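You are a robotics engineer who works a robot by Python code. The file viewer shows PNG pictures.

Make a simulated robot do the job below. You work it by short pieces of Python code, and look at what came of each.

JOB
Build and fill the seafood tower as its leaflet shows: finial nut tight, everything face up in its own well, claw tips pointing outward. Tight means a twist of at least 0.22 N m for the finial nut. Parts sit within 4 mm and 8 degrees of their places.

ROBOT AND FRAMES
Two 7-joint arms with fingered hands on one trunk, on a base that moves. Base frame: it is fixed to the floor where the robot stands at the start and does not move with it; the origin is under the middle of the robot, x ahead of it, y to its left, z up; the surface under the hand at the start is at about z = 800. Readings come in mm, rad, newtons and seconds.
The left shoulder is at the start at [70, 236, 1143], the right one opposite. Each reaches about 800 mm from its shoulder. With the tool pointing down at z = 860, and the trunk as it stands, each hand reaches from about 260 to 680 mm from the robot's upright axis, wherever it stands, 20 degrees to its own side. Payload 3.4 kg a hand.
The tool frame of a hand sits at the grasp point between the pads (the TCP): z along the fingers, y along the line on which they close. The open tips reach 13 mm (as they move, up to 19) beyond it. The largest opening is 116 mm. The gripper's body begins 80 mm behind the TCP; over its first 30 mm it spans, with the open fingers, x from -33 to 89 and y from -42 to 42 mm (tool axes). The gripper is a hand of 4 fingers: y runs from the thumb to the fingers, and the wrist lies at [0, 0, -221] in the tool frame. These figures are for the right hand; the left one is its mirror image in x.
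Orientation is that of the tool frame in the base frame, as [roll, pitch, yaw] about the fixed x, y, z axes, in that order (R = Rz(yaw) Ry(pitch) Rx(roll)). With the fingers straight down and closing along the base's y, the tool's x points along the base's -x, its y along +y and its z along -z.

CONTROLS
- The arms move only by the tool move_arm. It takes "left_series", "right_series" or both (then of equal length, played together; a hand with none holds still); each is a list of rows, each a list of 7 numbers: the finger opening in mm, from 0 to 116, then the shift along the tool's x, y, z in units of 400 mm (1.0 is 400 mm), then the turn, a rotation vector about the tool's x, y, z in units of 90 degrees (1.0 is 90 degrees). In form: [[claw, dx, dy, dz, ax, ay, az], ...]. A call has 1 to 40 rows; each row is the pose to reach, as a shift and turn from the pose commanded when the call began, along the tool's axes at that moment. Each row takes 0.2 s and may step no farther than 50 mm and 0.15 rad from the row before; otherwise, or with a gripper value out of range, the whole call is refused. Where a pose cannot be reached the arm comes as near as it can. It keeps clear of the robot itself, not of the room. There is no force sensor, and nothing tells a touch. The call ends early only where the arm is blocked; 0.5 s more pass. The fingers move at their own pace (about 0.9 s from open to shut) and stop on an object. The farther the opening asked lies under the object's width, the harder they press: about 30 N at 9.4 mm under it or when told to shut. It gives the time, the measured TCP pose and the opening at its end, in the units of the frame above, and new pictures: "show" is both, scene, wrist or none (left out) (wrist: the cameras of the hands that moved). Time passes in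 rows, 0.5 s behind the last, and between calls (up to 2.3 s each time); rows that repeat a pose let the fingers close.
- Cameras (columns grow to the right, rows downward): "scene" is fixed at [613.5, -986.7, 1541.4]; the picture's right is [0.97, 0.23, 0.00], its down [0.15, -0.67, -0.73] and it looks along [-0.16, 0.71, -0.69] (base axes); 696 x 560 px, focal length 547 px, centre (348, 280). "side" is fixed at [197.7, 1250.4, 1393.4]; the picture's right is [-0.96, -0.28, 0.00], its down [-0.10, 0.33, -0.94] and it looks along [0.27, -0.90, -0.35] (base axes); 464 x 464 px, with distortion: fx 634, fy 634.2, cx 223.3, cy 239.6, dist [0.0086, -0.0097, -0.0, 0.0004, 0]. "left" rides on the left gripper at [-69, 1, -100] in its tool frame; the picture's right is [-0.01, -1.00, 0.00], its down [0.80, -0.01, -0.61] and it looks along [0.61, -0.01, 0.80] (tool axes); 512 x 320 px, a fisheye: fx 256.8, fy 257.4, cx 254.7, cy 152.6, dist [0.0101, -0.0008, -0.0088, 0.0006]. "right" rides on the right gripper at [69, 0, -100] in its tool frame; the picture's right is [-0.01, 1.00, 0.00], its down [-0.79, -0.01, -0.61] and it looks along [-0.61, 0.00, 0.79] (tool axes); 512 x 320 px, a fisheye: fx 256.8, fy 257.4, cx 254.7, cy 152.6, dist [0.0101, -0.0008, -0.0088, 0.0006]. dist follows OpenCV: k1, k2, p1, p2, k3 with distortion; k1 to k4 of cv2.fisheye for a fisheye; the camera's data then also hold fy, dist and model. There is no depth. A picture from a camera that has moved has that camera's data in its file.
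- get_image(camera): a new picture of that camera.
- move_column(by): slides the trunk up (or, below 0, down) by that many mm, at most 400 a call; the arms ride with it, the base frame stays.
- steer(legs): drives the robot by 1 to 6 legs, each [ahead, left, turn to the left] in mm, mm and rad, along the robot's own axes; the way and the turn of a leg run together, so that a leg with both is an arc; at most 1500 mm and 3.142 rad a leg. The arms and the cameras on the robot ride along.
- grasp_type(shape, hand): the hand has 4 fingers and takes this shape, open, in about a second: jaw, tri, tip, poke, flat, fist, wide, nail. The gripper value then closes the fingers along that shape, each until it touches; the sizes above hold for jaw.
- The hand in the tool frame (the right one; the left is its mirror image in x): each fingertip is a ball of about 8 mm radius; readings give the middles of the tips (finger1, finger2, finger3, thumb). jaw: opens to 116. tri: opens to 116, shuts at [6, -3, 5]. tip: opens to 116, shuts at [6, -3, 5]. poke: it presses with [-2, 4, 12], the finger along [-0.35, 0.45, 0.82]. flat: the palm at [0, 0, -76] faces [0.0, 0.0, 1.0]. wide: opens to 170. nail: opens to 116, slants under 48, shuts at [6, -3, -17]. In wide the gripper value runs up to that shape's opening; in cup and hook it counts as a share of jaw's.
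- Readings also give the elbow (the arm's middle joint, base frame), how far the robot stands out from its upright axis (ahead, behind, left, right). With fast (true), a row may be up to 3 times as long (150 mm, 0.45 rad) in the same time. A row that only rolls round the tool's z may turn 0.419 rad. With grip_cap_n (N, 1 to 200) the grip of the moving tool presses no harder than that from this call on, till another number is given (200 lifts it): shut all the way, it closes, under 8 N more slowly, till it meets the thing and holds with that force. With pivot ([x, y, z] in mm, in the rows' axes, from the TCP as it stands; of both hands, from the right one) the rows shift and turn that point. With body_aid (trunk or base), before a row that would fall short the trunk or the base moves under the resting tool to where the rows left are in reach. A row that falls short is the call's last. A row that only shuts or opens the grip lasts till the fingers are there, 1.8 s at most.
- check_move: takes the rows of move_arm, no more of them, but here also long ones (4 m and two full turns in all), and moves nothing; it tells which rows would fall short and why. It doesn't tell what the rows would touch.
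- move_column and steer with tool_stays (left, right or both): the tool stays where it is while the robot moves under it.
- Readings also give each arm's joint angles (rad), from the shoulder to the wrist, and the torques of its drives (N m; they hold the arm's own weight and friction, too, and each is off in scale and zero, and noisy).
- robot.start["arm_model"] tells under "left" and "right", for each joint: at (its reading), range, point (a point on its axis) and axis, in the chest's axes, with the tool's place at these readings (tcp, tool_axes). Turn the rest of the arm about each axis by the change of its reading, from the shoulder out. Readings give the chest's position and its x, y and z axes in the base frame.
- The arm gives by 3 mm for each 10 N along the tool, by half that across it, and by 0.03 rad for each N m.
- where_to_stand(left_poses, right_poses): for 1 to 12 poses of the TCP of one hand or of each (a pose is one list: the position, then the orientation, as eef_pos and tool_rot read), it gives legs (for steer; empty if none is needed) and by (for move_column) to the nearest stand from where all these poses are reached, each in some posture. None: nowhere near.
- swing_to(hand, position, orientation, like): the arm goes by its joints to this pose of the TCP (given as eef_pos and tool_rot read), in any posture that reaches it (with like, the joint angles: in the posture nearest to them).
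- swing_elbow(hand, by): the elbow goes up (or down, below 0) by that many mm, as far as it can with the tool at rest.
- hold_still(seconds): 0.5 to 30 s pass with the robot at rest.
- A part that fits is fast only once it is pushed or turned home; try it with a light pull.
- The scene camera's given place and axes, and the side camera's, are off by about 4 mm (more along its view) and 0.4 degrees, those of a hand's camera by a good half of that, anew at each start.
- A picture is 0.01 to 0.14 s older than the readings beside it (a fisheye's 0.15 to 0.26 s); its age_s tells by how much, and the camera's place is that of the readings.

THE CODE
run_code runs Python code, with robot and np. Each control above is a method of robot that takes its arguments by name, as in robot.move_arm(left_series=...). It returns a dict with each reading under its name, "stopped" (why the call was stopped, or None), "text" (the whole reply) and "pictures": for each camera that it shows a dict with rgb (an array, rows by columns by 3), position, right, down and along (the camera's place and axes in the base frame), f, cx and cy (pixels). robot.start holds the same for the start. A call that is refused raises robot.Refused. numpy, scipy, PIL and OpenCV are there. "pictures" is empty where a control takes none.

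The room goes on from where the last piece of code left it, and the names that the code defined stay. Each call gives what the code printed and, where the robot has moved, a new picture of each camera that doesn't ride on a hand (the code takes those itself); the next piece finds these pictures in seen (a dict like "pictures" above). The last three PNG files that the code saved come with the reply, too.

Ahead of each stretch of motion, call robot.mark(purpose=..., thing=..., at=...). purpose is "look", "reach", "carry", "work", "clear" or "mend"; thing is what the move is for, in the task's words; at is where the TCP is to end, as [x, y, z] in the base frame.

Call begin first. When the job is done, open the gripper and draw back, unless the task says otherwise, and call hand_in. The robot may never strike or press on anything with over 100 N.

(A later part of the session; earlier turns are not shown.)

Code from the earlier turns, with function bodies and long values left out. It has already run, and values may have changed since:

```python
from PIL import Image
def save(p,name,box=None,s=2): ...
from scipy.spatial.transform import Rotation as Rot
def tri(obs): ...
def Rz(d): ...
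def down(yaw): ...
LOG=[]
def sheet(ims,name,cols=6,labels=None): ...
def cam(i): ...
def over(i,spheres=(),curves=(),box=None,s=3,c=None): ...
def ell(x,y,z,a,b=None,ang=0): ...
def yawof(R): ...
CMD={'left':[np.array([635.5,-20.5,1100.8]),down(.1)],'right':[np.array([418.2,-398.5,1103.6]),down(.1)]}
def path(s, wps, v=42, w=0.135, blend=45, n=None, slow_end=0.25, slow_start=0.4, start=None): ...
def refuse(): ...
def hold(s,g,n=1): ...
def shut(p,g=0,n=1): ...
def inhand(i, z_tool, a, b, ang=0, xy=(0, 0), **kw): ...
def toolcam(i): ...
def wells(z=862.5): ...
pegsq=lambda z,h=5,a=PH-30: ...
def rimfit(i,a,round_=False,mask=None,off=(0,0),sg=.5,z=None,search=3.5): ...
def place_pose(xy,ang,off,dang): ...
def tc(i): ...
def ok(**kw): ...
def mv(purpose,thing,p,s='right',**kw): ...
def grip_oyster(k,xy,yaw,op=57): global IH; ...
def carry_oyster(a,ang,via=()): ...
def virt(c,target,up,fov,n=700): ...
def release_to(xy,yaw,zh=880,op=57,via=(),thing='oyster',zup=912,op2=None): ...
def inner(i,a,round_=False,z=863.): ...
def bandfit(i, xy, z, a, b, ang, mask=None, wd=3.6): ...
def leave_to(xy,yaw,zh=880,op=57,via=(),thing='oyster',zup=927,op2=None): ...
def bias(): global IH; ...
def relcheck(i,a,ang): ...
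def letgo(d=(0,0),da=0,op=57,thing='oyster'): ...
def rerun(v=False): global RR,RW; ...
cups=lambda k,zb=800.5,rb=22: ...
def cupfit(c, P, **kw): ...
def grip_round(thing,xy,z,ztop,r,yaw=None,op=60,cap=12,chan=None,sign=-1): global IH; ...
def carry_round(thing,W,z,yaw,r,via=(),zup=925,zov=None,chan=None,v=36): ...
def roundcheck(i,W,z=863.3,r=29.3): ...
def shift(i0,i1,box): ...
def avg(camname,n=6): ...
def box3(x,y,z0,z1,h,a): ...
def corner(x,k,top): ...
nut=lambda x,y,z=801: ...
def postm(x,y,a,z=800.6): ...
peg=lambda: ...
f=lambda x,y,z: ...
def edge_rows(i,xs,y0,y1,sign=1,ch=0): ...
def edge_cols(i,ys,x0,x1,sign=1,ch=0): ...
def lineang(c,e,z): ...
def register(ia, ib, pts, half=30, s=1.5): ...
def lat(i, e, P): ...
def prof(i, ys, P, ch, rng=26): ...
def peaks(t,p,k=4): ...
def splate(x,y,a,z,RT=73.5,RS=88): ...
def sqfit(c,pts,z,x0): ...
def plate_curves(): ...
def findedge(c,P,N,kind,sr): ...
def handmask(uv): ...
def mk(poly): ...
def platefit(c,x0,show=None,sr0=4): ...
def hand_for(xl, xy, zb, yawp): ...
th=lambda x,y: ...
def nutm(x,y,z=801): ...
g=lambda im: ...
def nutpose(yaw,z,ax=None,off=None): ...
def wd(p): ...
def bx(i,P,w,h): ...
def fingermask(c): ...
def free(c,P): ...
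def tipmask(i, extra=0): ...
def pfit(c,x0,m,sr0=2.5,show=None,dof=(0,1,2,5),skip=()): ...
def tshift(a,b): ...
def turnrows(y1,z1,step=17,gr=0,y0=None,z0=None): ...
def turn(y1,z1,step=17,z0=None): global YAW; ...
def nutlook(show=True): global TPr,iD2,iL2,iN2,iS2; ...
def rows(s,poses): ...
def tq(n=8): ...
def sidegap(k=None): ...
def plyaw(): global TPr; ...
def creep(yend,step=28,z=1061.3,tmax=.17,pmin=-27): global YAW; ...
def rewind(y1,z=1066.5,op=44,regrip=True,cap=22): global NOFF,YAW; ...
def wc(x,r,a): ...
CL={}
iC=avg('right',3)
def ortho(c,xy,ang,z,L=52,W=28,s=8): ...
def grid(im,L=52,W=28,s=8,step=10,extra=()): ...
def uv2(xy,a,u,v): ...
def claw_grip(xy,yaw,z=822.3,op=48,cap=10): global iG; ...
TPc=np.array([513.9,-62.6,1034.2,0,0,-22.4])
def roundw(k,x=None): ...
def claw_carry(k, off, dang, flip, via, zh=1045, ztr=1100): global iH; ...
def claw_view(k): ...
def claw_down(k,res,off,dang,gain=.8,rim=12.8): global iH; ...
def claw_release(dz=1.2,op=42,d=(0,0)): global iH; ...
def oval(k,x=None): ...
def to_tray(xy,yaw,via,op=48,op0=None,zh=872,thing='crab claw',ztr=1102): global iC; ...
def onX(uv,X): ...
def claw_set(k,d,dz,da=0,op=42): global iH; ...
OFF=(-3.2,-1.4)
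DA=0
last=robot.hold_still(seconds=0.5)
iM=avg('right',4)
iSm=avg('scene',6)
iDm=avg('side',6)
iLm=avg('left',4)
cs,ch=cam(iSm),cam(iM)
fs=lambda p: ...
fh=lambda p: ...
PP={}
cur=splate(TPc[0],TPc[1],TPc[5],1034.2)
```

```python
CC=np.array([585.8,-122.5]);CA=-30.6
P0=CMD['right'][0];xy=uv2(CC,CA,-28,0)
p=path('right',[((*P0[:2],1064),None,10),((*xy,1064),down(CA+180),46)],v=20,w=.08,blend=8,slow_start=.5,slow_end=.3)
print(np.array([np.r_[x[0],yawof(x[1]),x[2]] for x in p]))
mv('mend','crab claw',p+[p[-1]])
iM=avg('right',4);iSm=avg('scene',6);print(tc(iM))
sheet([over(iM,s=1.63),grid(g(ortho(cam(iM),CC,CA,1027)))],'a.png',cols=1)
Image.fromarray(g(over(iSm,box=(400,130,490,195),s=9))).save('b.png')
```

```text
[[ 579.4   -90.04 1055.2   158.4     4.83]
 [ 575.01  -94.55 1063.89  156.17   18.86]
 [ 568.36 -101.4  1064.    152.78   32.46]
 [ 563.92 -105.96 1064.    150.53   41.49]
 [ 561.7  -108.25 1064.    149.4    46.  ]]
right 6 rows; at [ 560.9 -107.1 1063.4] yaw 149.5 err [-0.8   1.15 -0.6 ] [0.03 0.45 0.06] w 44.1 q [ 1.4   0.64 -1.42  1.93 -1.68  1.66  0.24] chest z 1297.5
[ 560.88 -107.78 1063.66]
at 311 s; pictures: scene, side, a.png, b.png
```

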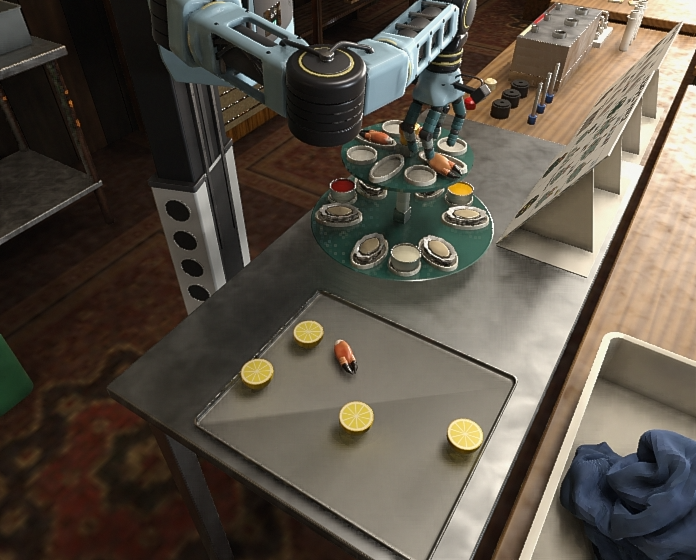

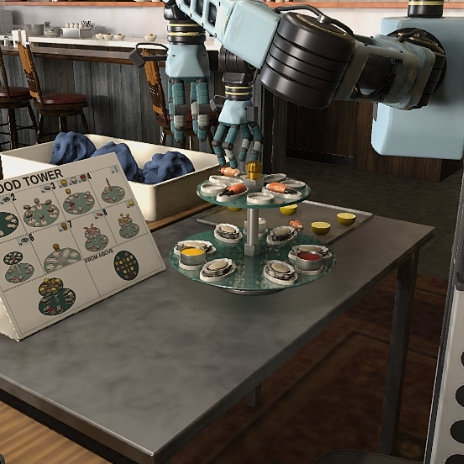

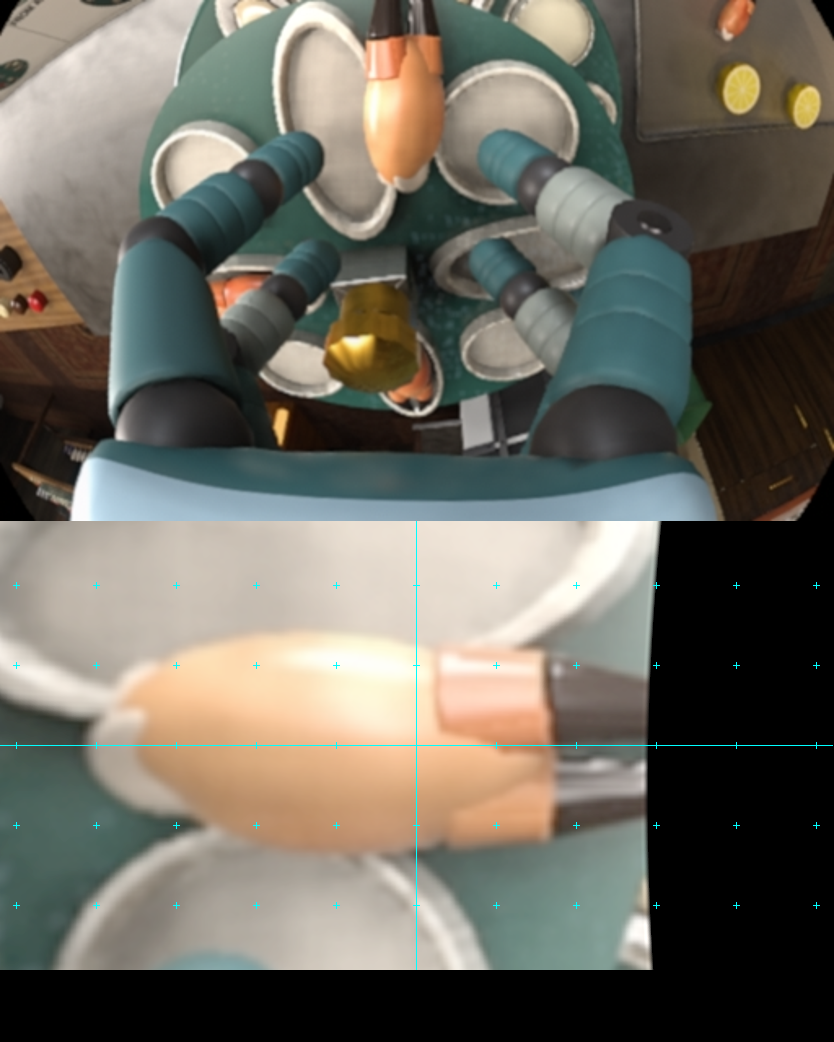

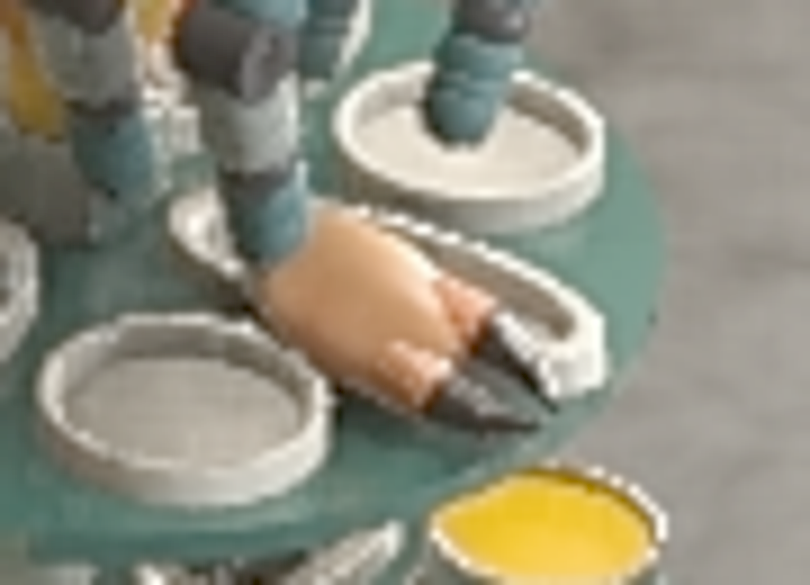

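```python
iDm=avg('side',6)
Cb=np.r_[uv2(CC,CA,-10,.3),1027.7]
sp=[(Cb,13.0),(np.r_[uv2(CC,CA,-31,-1),1030.2],7.5)]
B=bx(iDm,Cb,24,14);B2=bx(iSm,Cb,24,14)
sheet([g(over(iDm,box=B,s=16)),g(over(iDm,box=B,s=16,spheres=sp,curves=splate(TPc[0],TPc[1],TPc[5],1034.2)[:1])),g(over(iSm,box=B2,s=16)),g(over(iSm,box=B2,s=16,spheres=sp,curves=splate(TPc[0],TPc[1],TPc[5],1034.2)[:1]))],'a.png',cols=2)
```

```text
at 311 s; pictures: a.png
```

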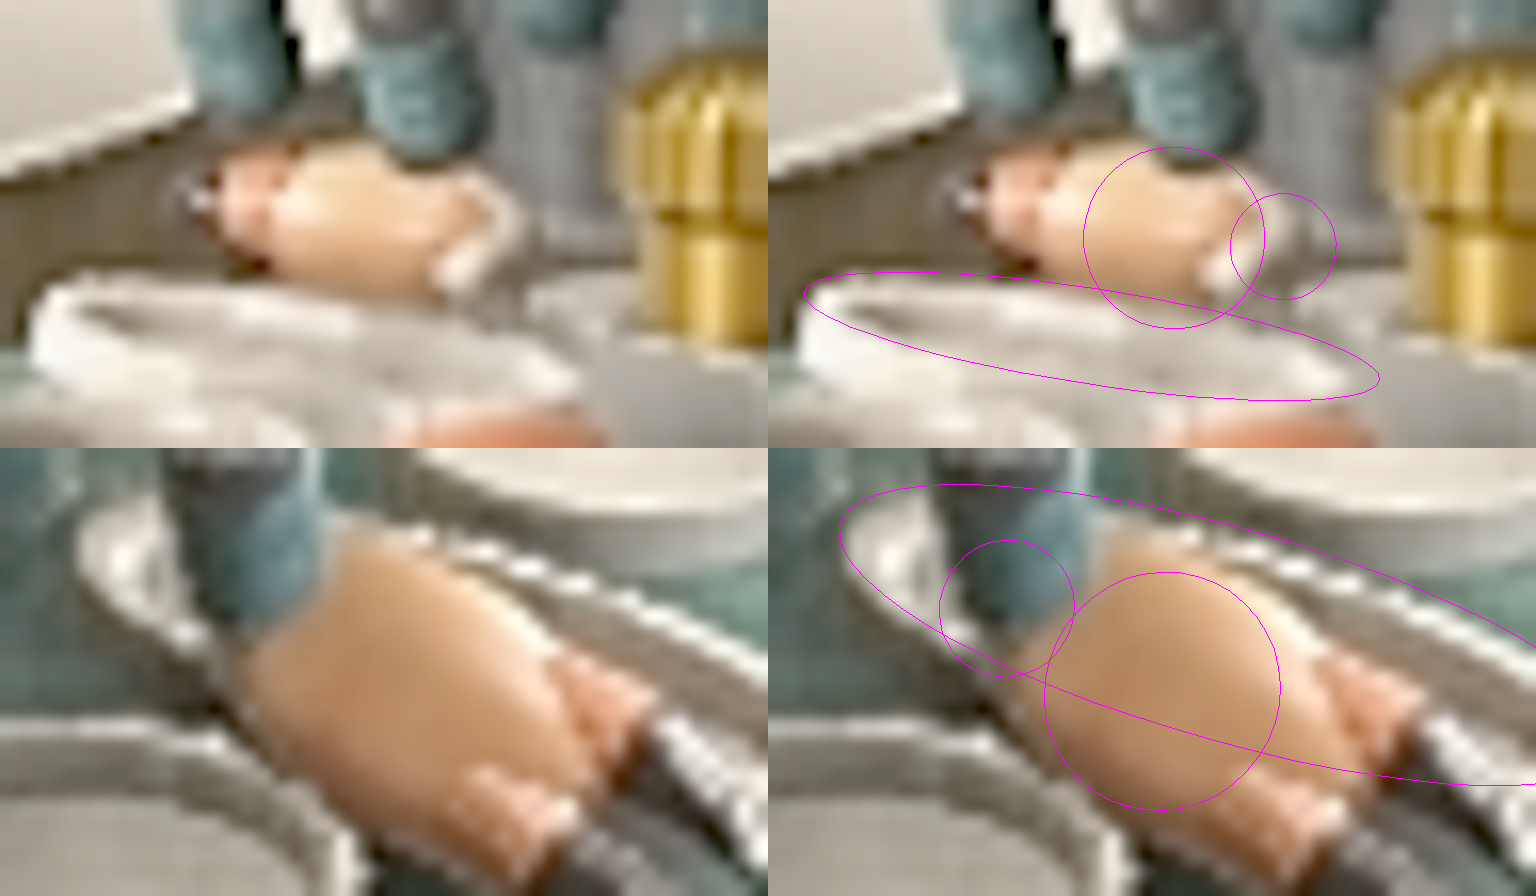

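```python
xy=uv2(CC,CA,-28,.3)-(tc(iM)-CMD['right'][0])[:2]*.5
R=down(CA+180)
p=[(np.r_[xy,z],R,46) for z in (1054,1042,1036,1034.2)]
mv('mend','crab claw',shut(p),grip_cap_n=8)
iG=avg('right',3);print(last['right_fingertips'],tc(iG))
iSm=avg('scene',4);iDm=avg('side',4)
sheet([over(iG,s=1.63),grid(g(ortho(toolcam(iG),(-25,0),180,-5)))],'a.png',cols=1)
sheet([g(over(iDm,box=B,s=16)),g(over(iSm,box=(415,140,475,185),s=12))],'b.png',cols=2)
```

```text
right 5 rows; at [ 562.  -108.4 1033.7] yaw 149.5 err [-0.26 -0.18 -0.5 ] [0.03 0.45 0.06] w 16.1 q [ 1.35  0.64 -1.46  1.91 -1.74  1.61  0.23] chest z 1297.5
[[19.4, 21.1, 5.1], [-19.1, 9.2, 4.8], [-18.5, -10.2, 5.2], [19.5, -20.8, 4.7]] [ 562.49 -108.67 1033.95]
at 313 s; pictures: scene, side, a.png, b.png
```

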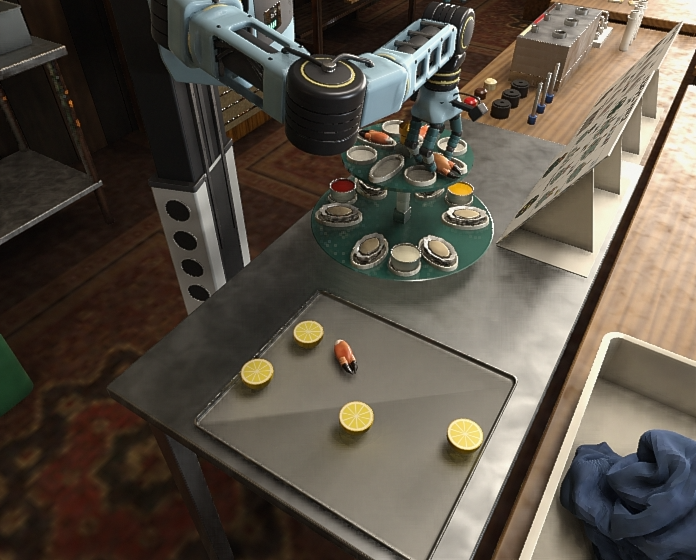

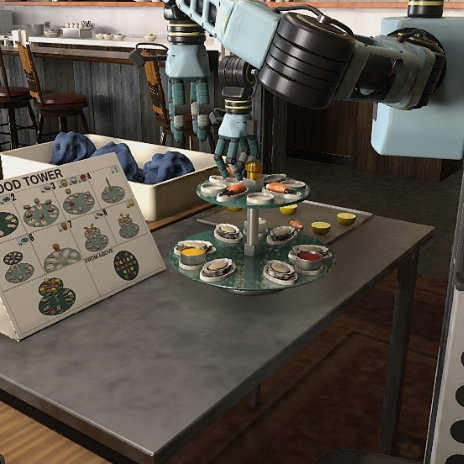

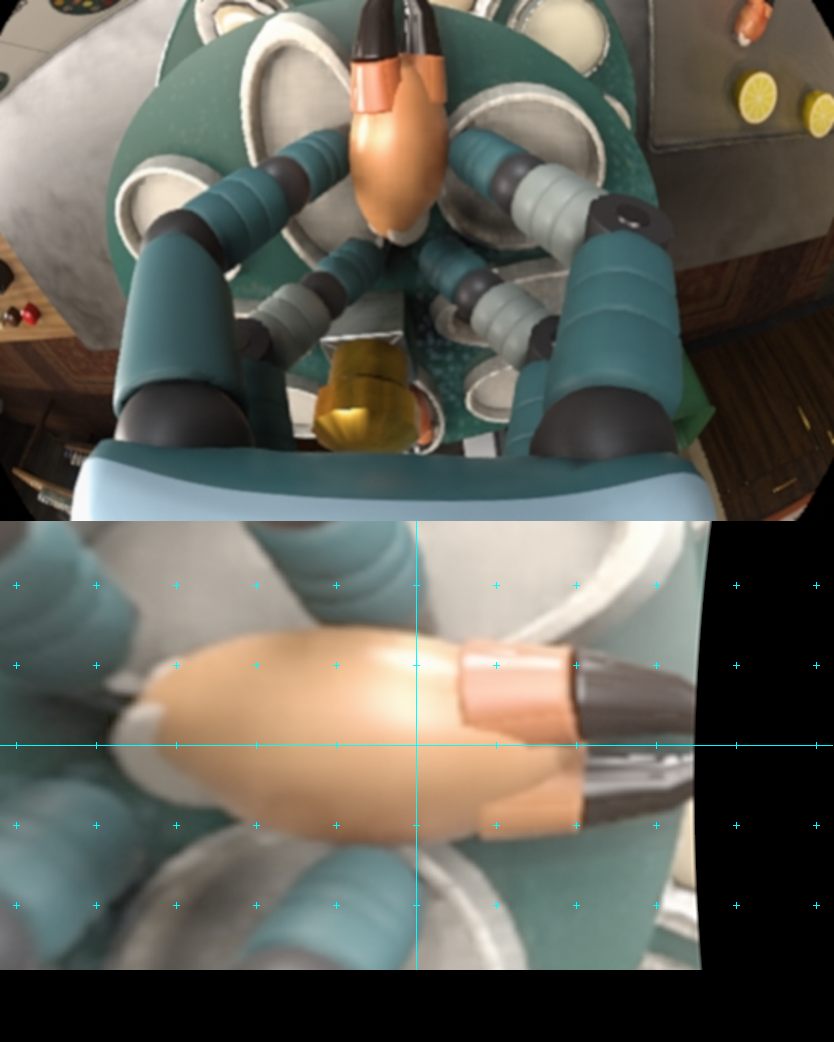

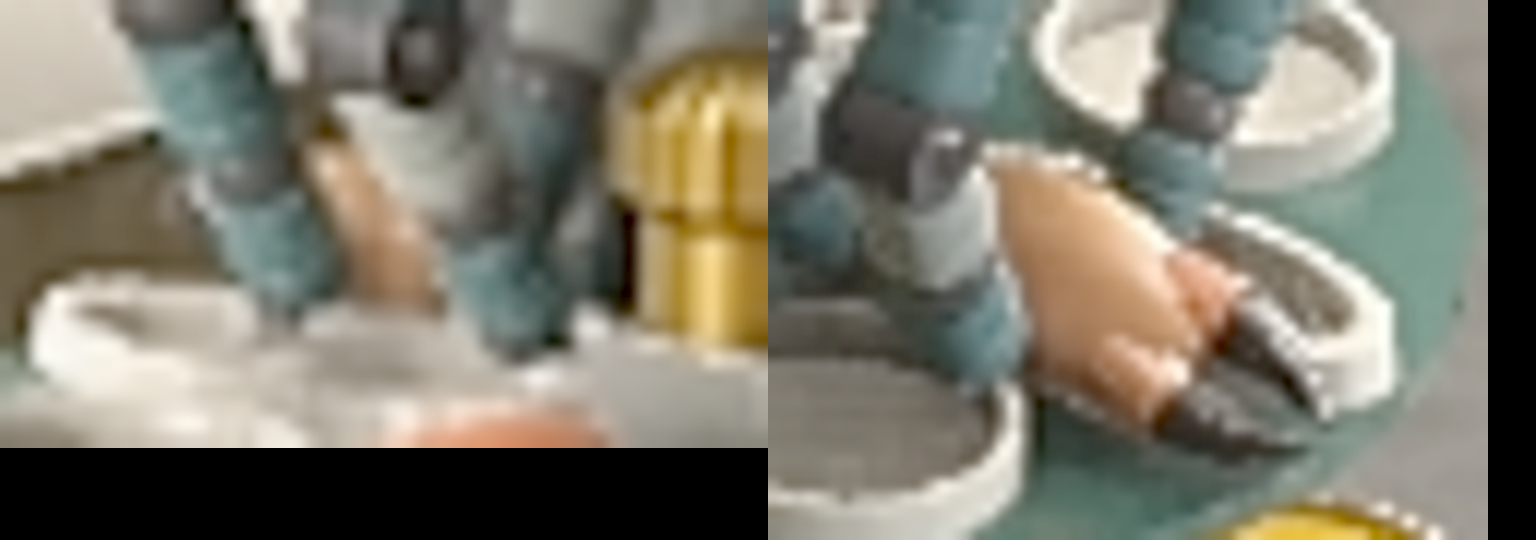

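```python
W,A=oval(0);yawn=A-180
OFF=np.array([-28,-.9]);P0=CMD['right'][0]
xy=uv2(W,A,0,-1.0)-Rz(yawn)[:2,:2]@OFF
p=path('right',[((*P0[:2],1050),None,0),((*xy,1050),down(yawn),0),((*xy,1045),None,0)],v=14,w=.06,blend=6,slow_start=.4,slow_end=.25)
print(np.array([np.r_[x[0],yawof(x[1]),x[2]] for x in p]))
mv('mend','crab claw',p)
iH=avg('right',3);print(last['right_fingertips'],tc(iH))
iSm=avg('scene',4);iDm=avg('side',4)
sheet([over(iH,s=1.63,curves=splate(TPc[0],TPc[1],TPc[5],1034.2)),grid(g(ortho(toolcam(iH),(-28,0),180,-5))),grid(g(ortho(toolcam(iH),(-28,0),180,1019.7-tc(iH)[2])))],'a.png',cols=2)
sheet([g(over(iDm,box=(200,160,248,195),s=15)),g(over(iSm,box=(415,135,475,180),s=12))],'b.png',cols=2)
```

```text
[[ 562.26 -108.22 1039.73  149.4     0.  ]
 [ 561.72 -105.86 1049.2   150.19    0.  ]
 [ 559.42  -95.73 1050.    153.59    0.  ]
 [ 557.46  -87.13 1050.    156.47    0.  ]
 [ 556.21  -81.62 1048.41  158.32    0.  ]
 [ 556.16  -81.37 1045.    158.4     0.  ]]
right 6 rows; at [ 556.6  -81.3 1044. ] yaw 158.4 err [ 0.44  0.07 -1.  ] [ 0.06  0.1  -0.  ] w 15.3 q [ 1.38  0.56 -1.46  1.9  -1.72  1.63  0.14] chest z 1297.5
[[19.0, 19.6, 3.6], [-18.8, 3.6, 4.0], [-18.8, -7.6, 3.3], [18.9, -18.4, 4.4]] [ 556.18  -81.47 1043.85]
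at 315 s; pictures: scene, side, a.png, b.png
```

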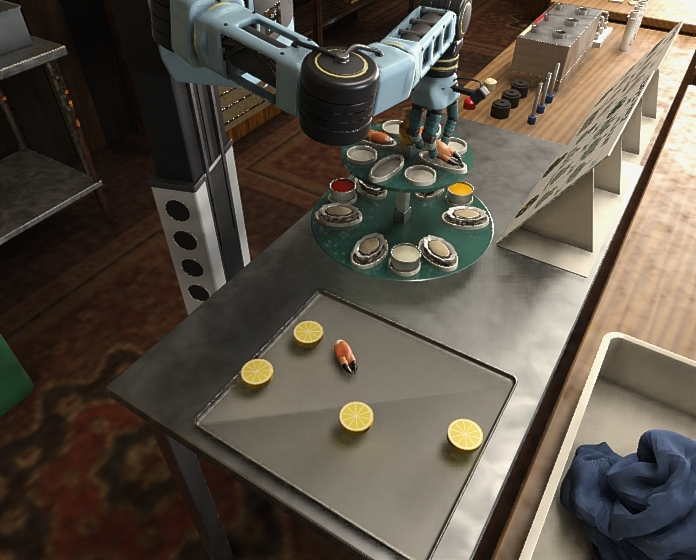

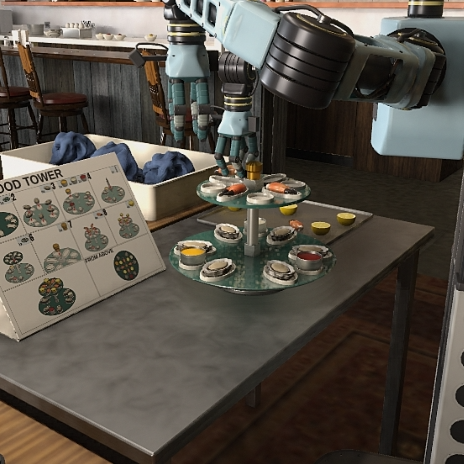

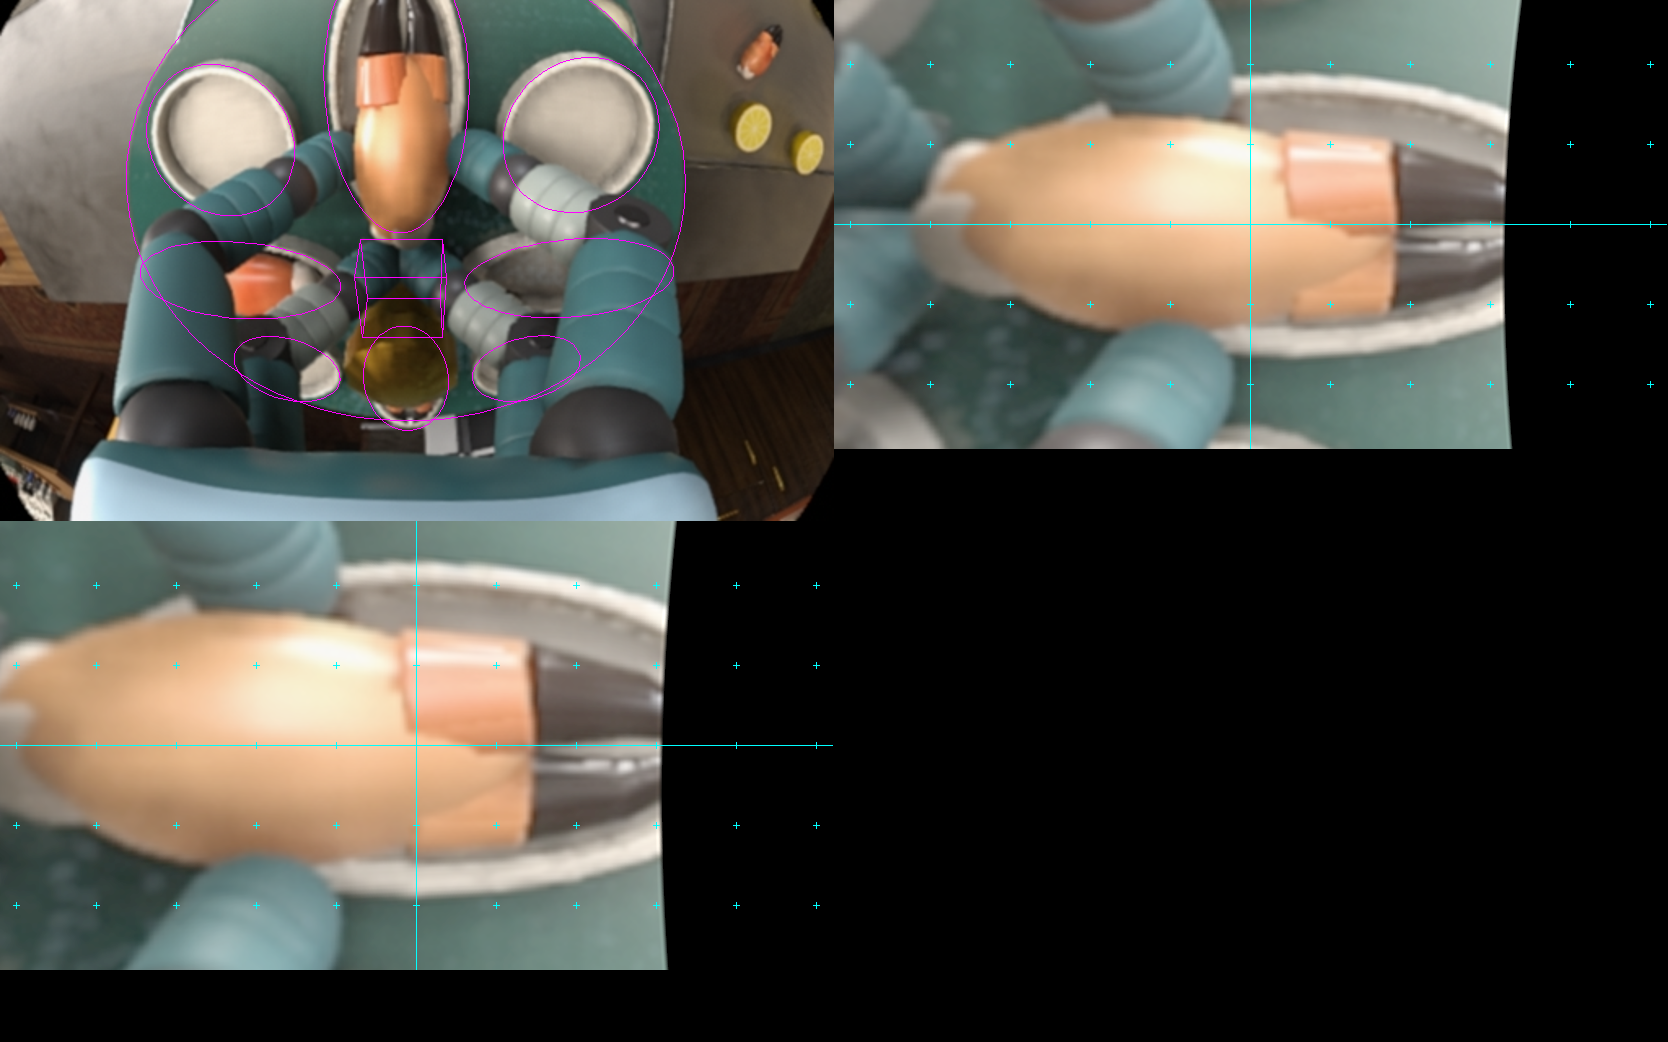

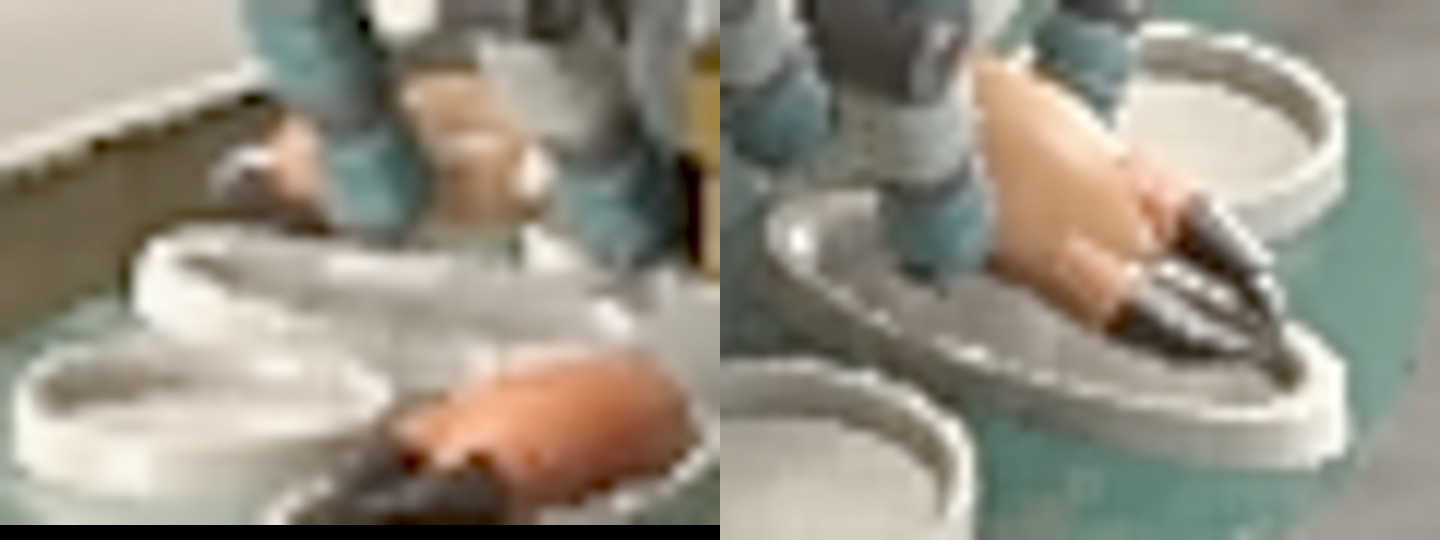

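```python
P0,R=CMD['right'];yaw=yawof(R);ax=np.r_[Rz(yaw)[:2,:2]@[1,0],0]
def tl(a,z,dv=0):
    Rt=Rot.from_rotvec(ax*np.radians(a)).as_matrix()
    piv=np.r_[P0[:2]+Rz(yaw)[:2,:2]@[0,dv],z-4.5]
    return piv+Rt@[0,0,4.5],Rt@R
p=[(*tl(4,1042,-.3),0),(*tl(8,1038.8,-.6),0),(*tl(10,1037.2,-.6),0),(*tl(10,1037.2,-.6),0),(*tl(10,1037.2,-.6),44)]
mv('mend','crab claw',p)
last=robot.hold_still(seconds=0.5)
iH=avg('right',3);print(last['right_fingertips'],tc(iH))
iSm=avg('scene',4);iDm=avg('side',4)
sheet([over(iH,s=1.63,curves=splate(TPc[0],TPc[1],TPc[5],1034.2)),grid(g(ortho(cam(iH),W,A,1022)))],'a.png',cols=1)
sheet([g(over(iDm,box=(200,160,248,195),s=15)),g(over(iSm,box=(415,135,475,180),s=12))],'b.png',cols=2)
```

```text
right 5 rows; at [ 558.   -79.7 1036.7] yaw 158.3 err [ 1.34  0.39 -0.43] [-0.09  0.1  -0.06] w 43.7 q [ 1.41  0.41 -1.51  1.75 -1.7   1.76  0.14] chest z 1297.5
[[19.2, 29.6, 5.3], [-19.2, 29.1, 5.6], [-19.4, -29.8, 3.9], [19.2, -30.2, 5.2]] [ 557.16  -79.72 1036.92]
at 318 s; pictures: scene, side, a.png, b.png
```

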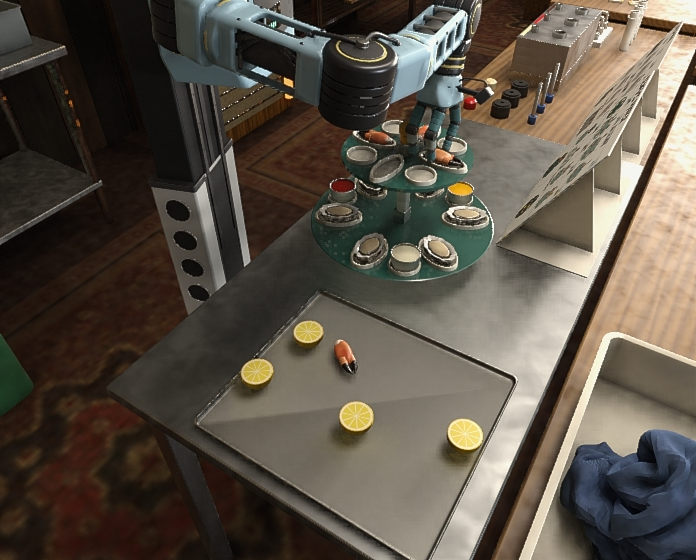

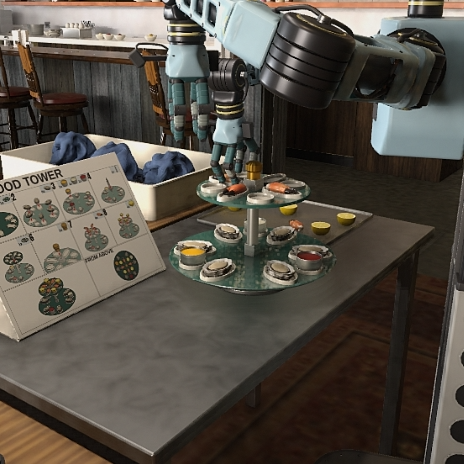

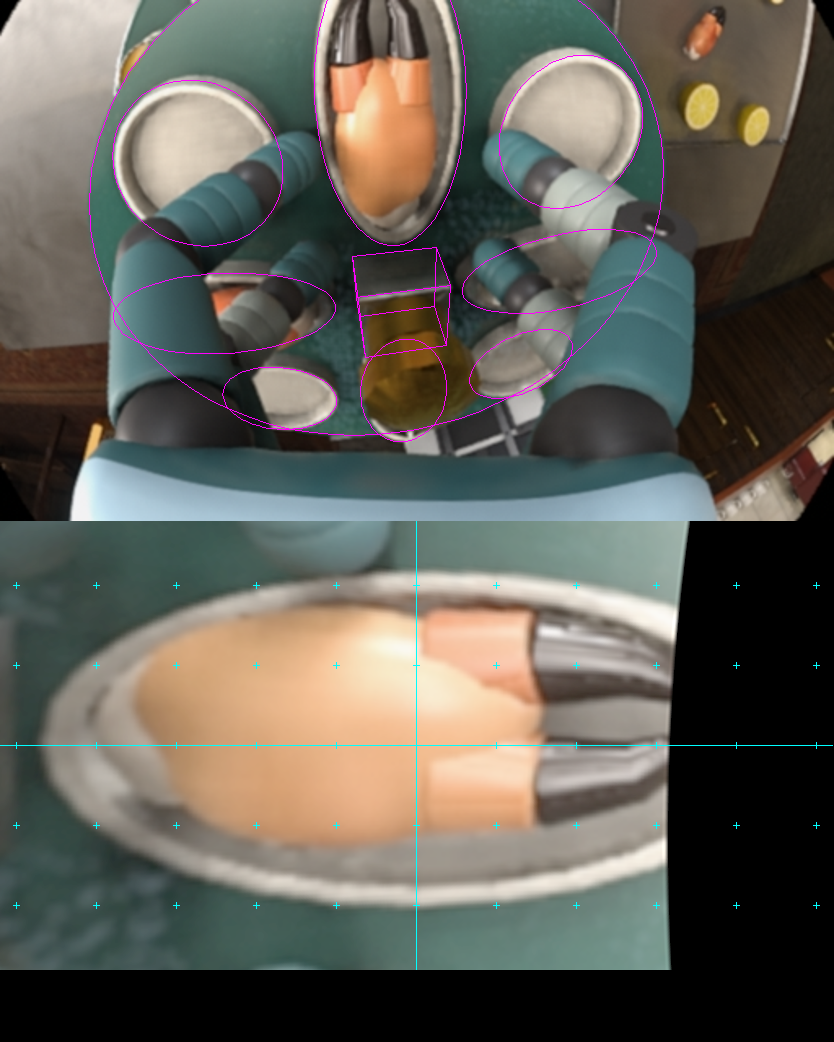

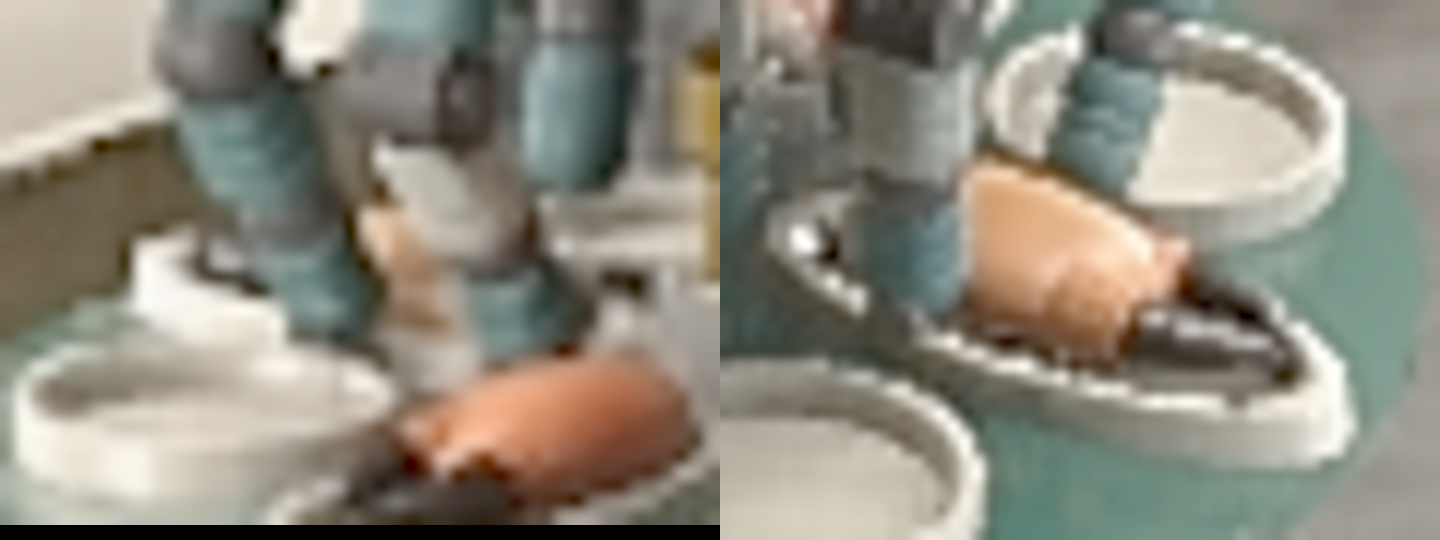

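```python
Wm=uv2(W,A,-.2,.45)-(tc(iH)-CMD['right'][0])[:2]*.5
tgt=np.r_[uv2(Wm,A,-2,0),1034.6]
P0,R0c=CMD['right']
p=path('right',[((P0+tgt)/2+[0,0,2],None,46),(tgt,down(A-180),46)],v=12,w=.07,blend=10,slow_start=.5,slow_end=.3)
p=[(x[0],Rot.from_rotvec(Rot.from_matrix(down(A-180)@R0c.T).as_rotvec()*min(1,(j+1)/(len(p)-1))).as_matrix()@R0c,x[2]) for j,x in enumerate(p)]
print(np.array([x[0] for x in p]))
mv('mend','crab claw',shut(p),grip_cap_n=7)
iH=avg('right',3);print(last['right_fingertips'],tc(iH))
sheet([over(iH,s=1.63,curves=splate(TPc[0],TPc[1],TPc[5],1034.2)),grid(g(ortho(cam(iH),W,A,1022)))],'a.png',cols=1)
```

```text
[[ 561.08  -81.7  1037.4 ]
 [ 568.55  -84.42 1037.38]
 [ 573.9   -86.37 1036.45]
 [ 577.35  -87.63 1035.53]
 [ 579.63  -88.46 1034.91]
 [ 580.76  -88.87 1034.6 ]]
right 7 rows; at [ 579.9  -88.7 1034.8] yaw 158.3 err [-0.86  0.17  0.2 ] [ 0.03  0.17 -0.12] w 21.6 q [ 1.37  0.55 -1.47  1.8  -1.74  1.6   0.05] chest z 1297.5
[[19.0, 19.7, 5.2], [-18.9, 17.1, 4.2], [-18.9, -19.0, 4.2], [19.4, -19.5, 4.6]] [ 579.93  -88.56 1034.6 ]
at 321 s; pictures: scene, side, a.png
```

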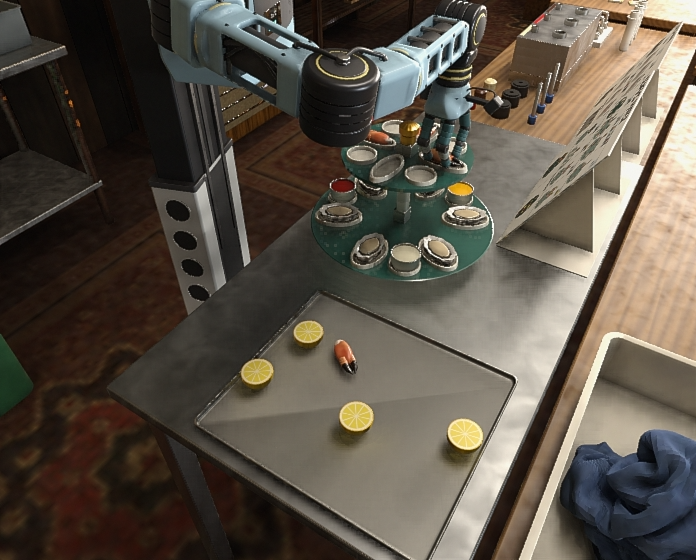

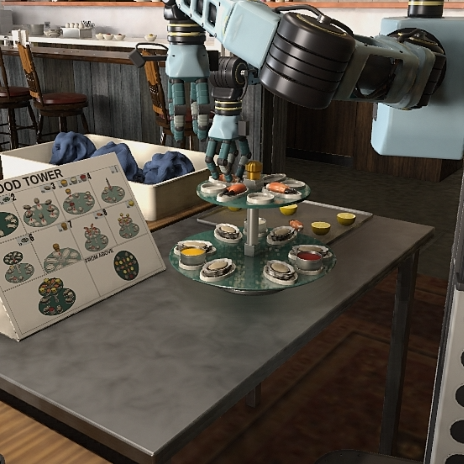

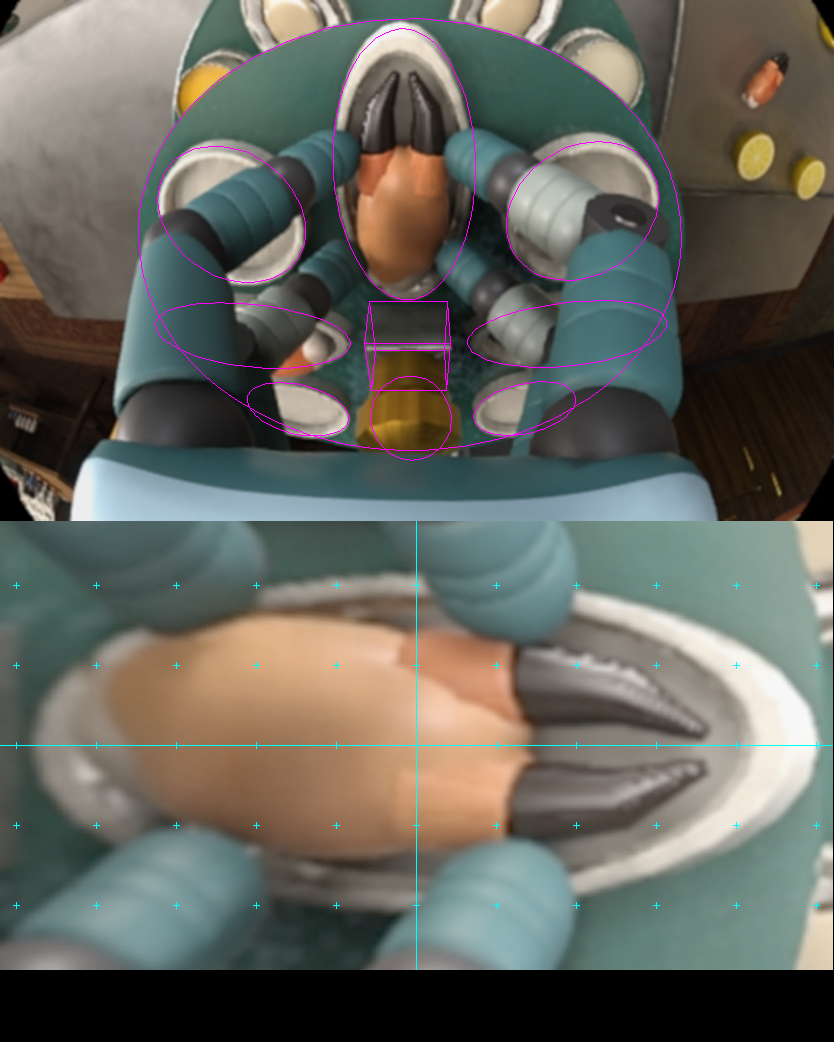

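```python
P,R=CMD['right']
mv('clear','crab claw',[(P,R,42)])
iH=avg('right',3)
kG=[k for k in range(len(LOG)) if LOG[k]['cam']=='right' and abs(tc(k)[2]-825.1)<.6 and abs(tc(k)[0]-557)<2][-1]
sheet([grid(g(ortho(toolcam(iH),(-2,0),180,-11))),grid(g(ortho(toolcam(kG),(-3.2,-1.4),180,-11)))],'a.png',cols=1)
iSm=avg('scene',4);iDm=avg('side',4)
sheet([g(over(iDm,box=(200,160,248,195),s=15)),g(over(iSm,box=(415,135,475,180),s=12))],'b.png',cols=2)
```

```text
right 1 rows; at [ 579.9  -88.6 1034.6] yaw 158.3 err [-0.86  0.27  0.  ] [ 0.03  0.17 -0.12] w 41.9 q [ 1.37  0.55 -1.47  1.8  -1.74  1.6   0.05] chest z 1297.5
at 322 s; pictures: scene, side, a.png, b.png
```

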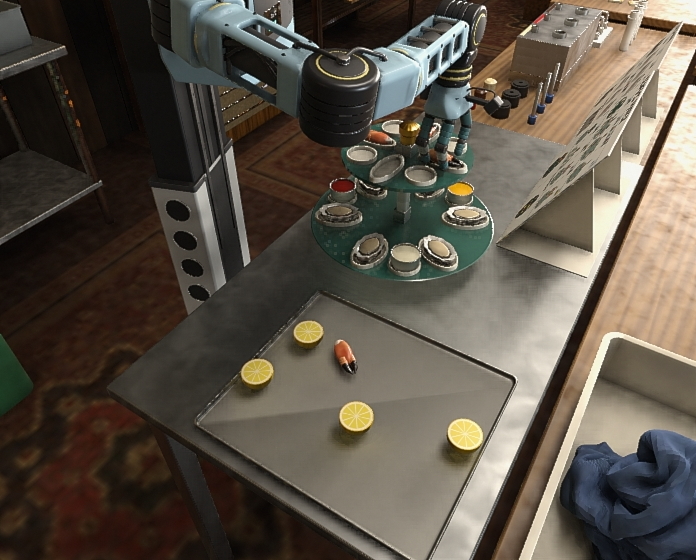

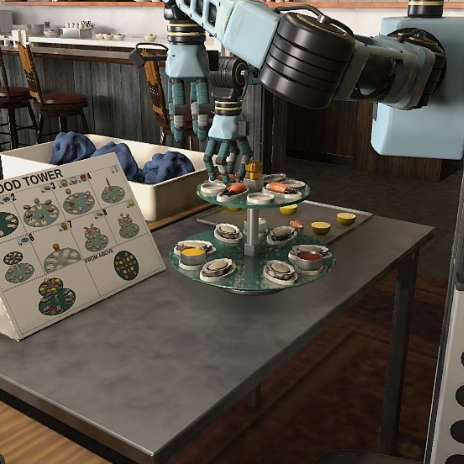

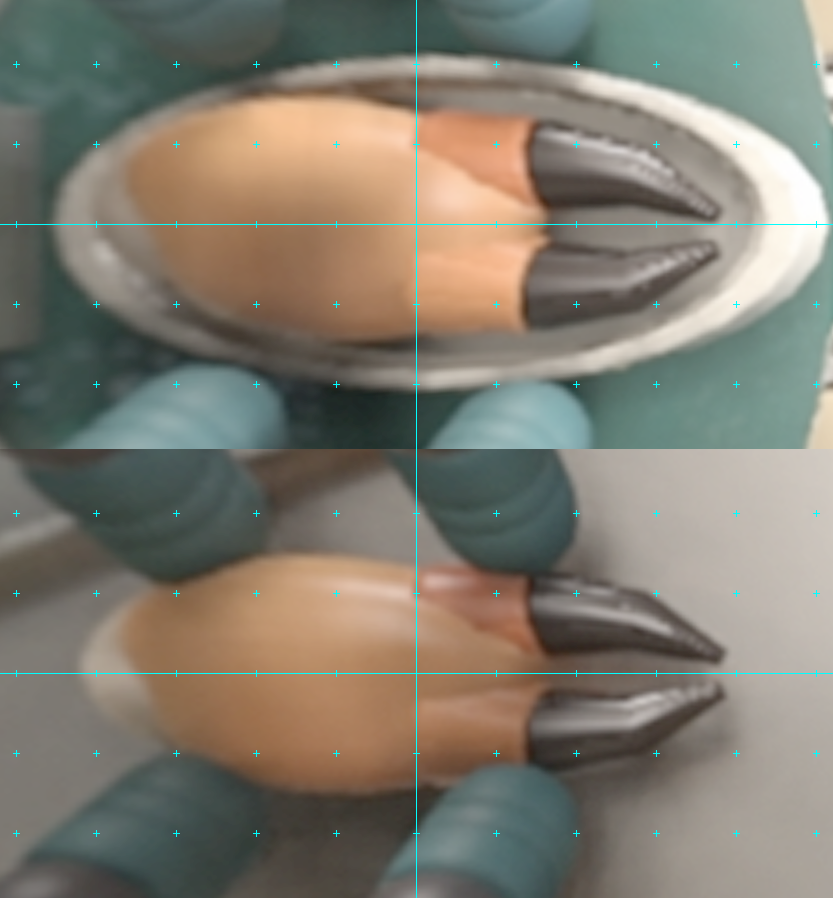

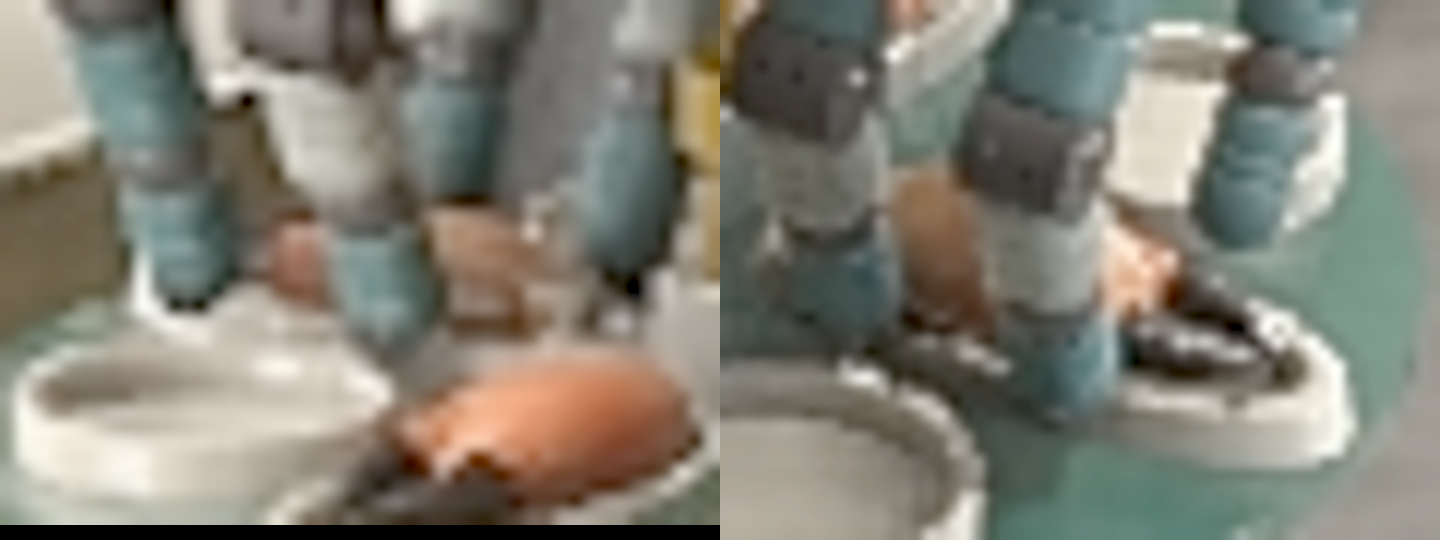

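```python
x_,y_,a_=CL['C2']
to_tray((x_,y_),a_-180,[((560,-230,1085),down(148),None)],op=46,ztr=1078)
sheet([over(iC,curves=[ell(x_,y_,814,38.5,15,a_)],s=1.63),grid(g(ortho(cam(iC),(x_,y_),a_,814)))],'a.png',cols=1);print(tc(iC))
```

```text
14 327.0
right 14 rows; at [ 476.8 -412.8  871.9] yaw 123.3 err [ 0.34  0.29 -0.1 ] [-0.16  0.14  0.02] w 45.7 q [ 0.93  1.5  -1.58  1.95 -1.9   0.99 -0.02] chest z 1299.0
[ 476.46 -413.18  871.98]
at 326 s; pictures: scene, side, a.png
```

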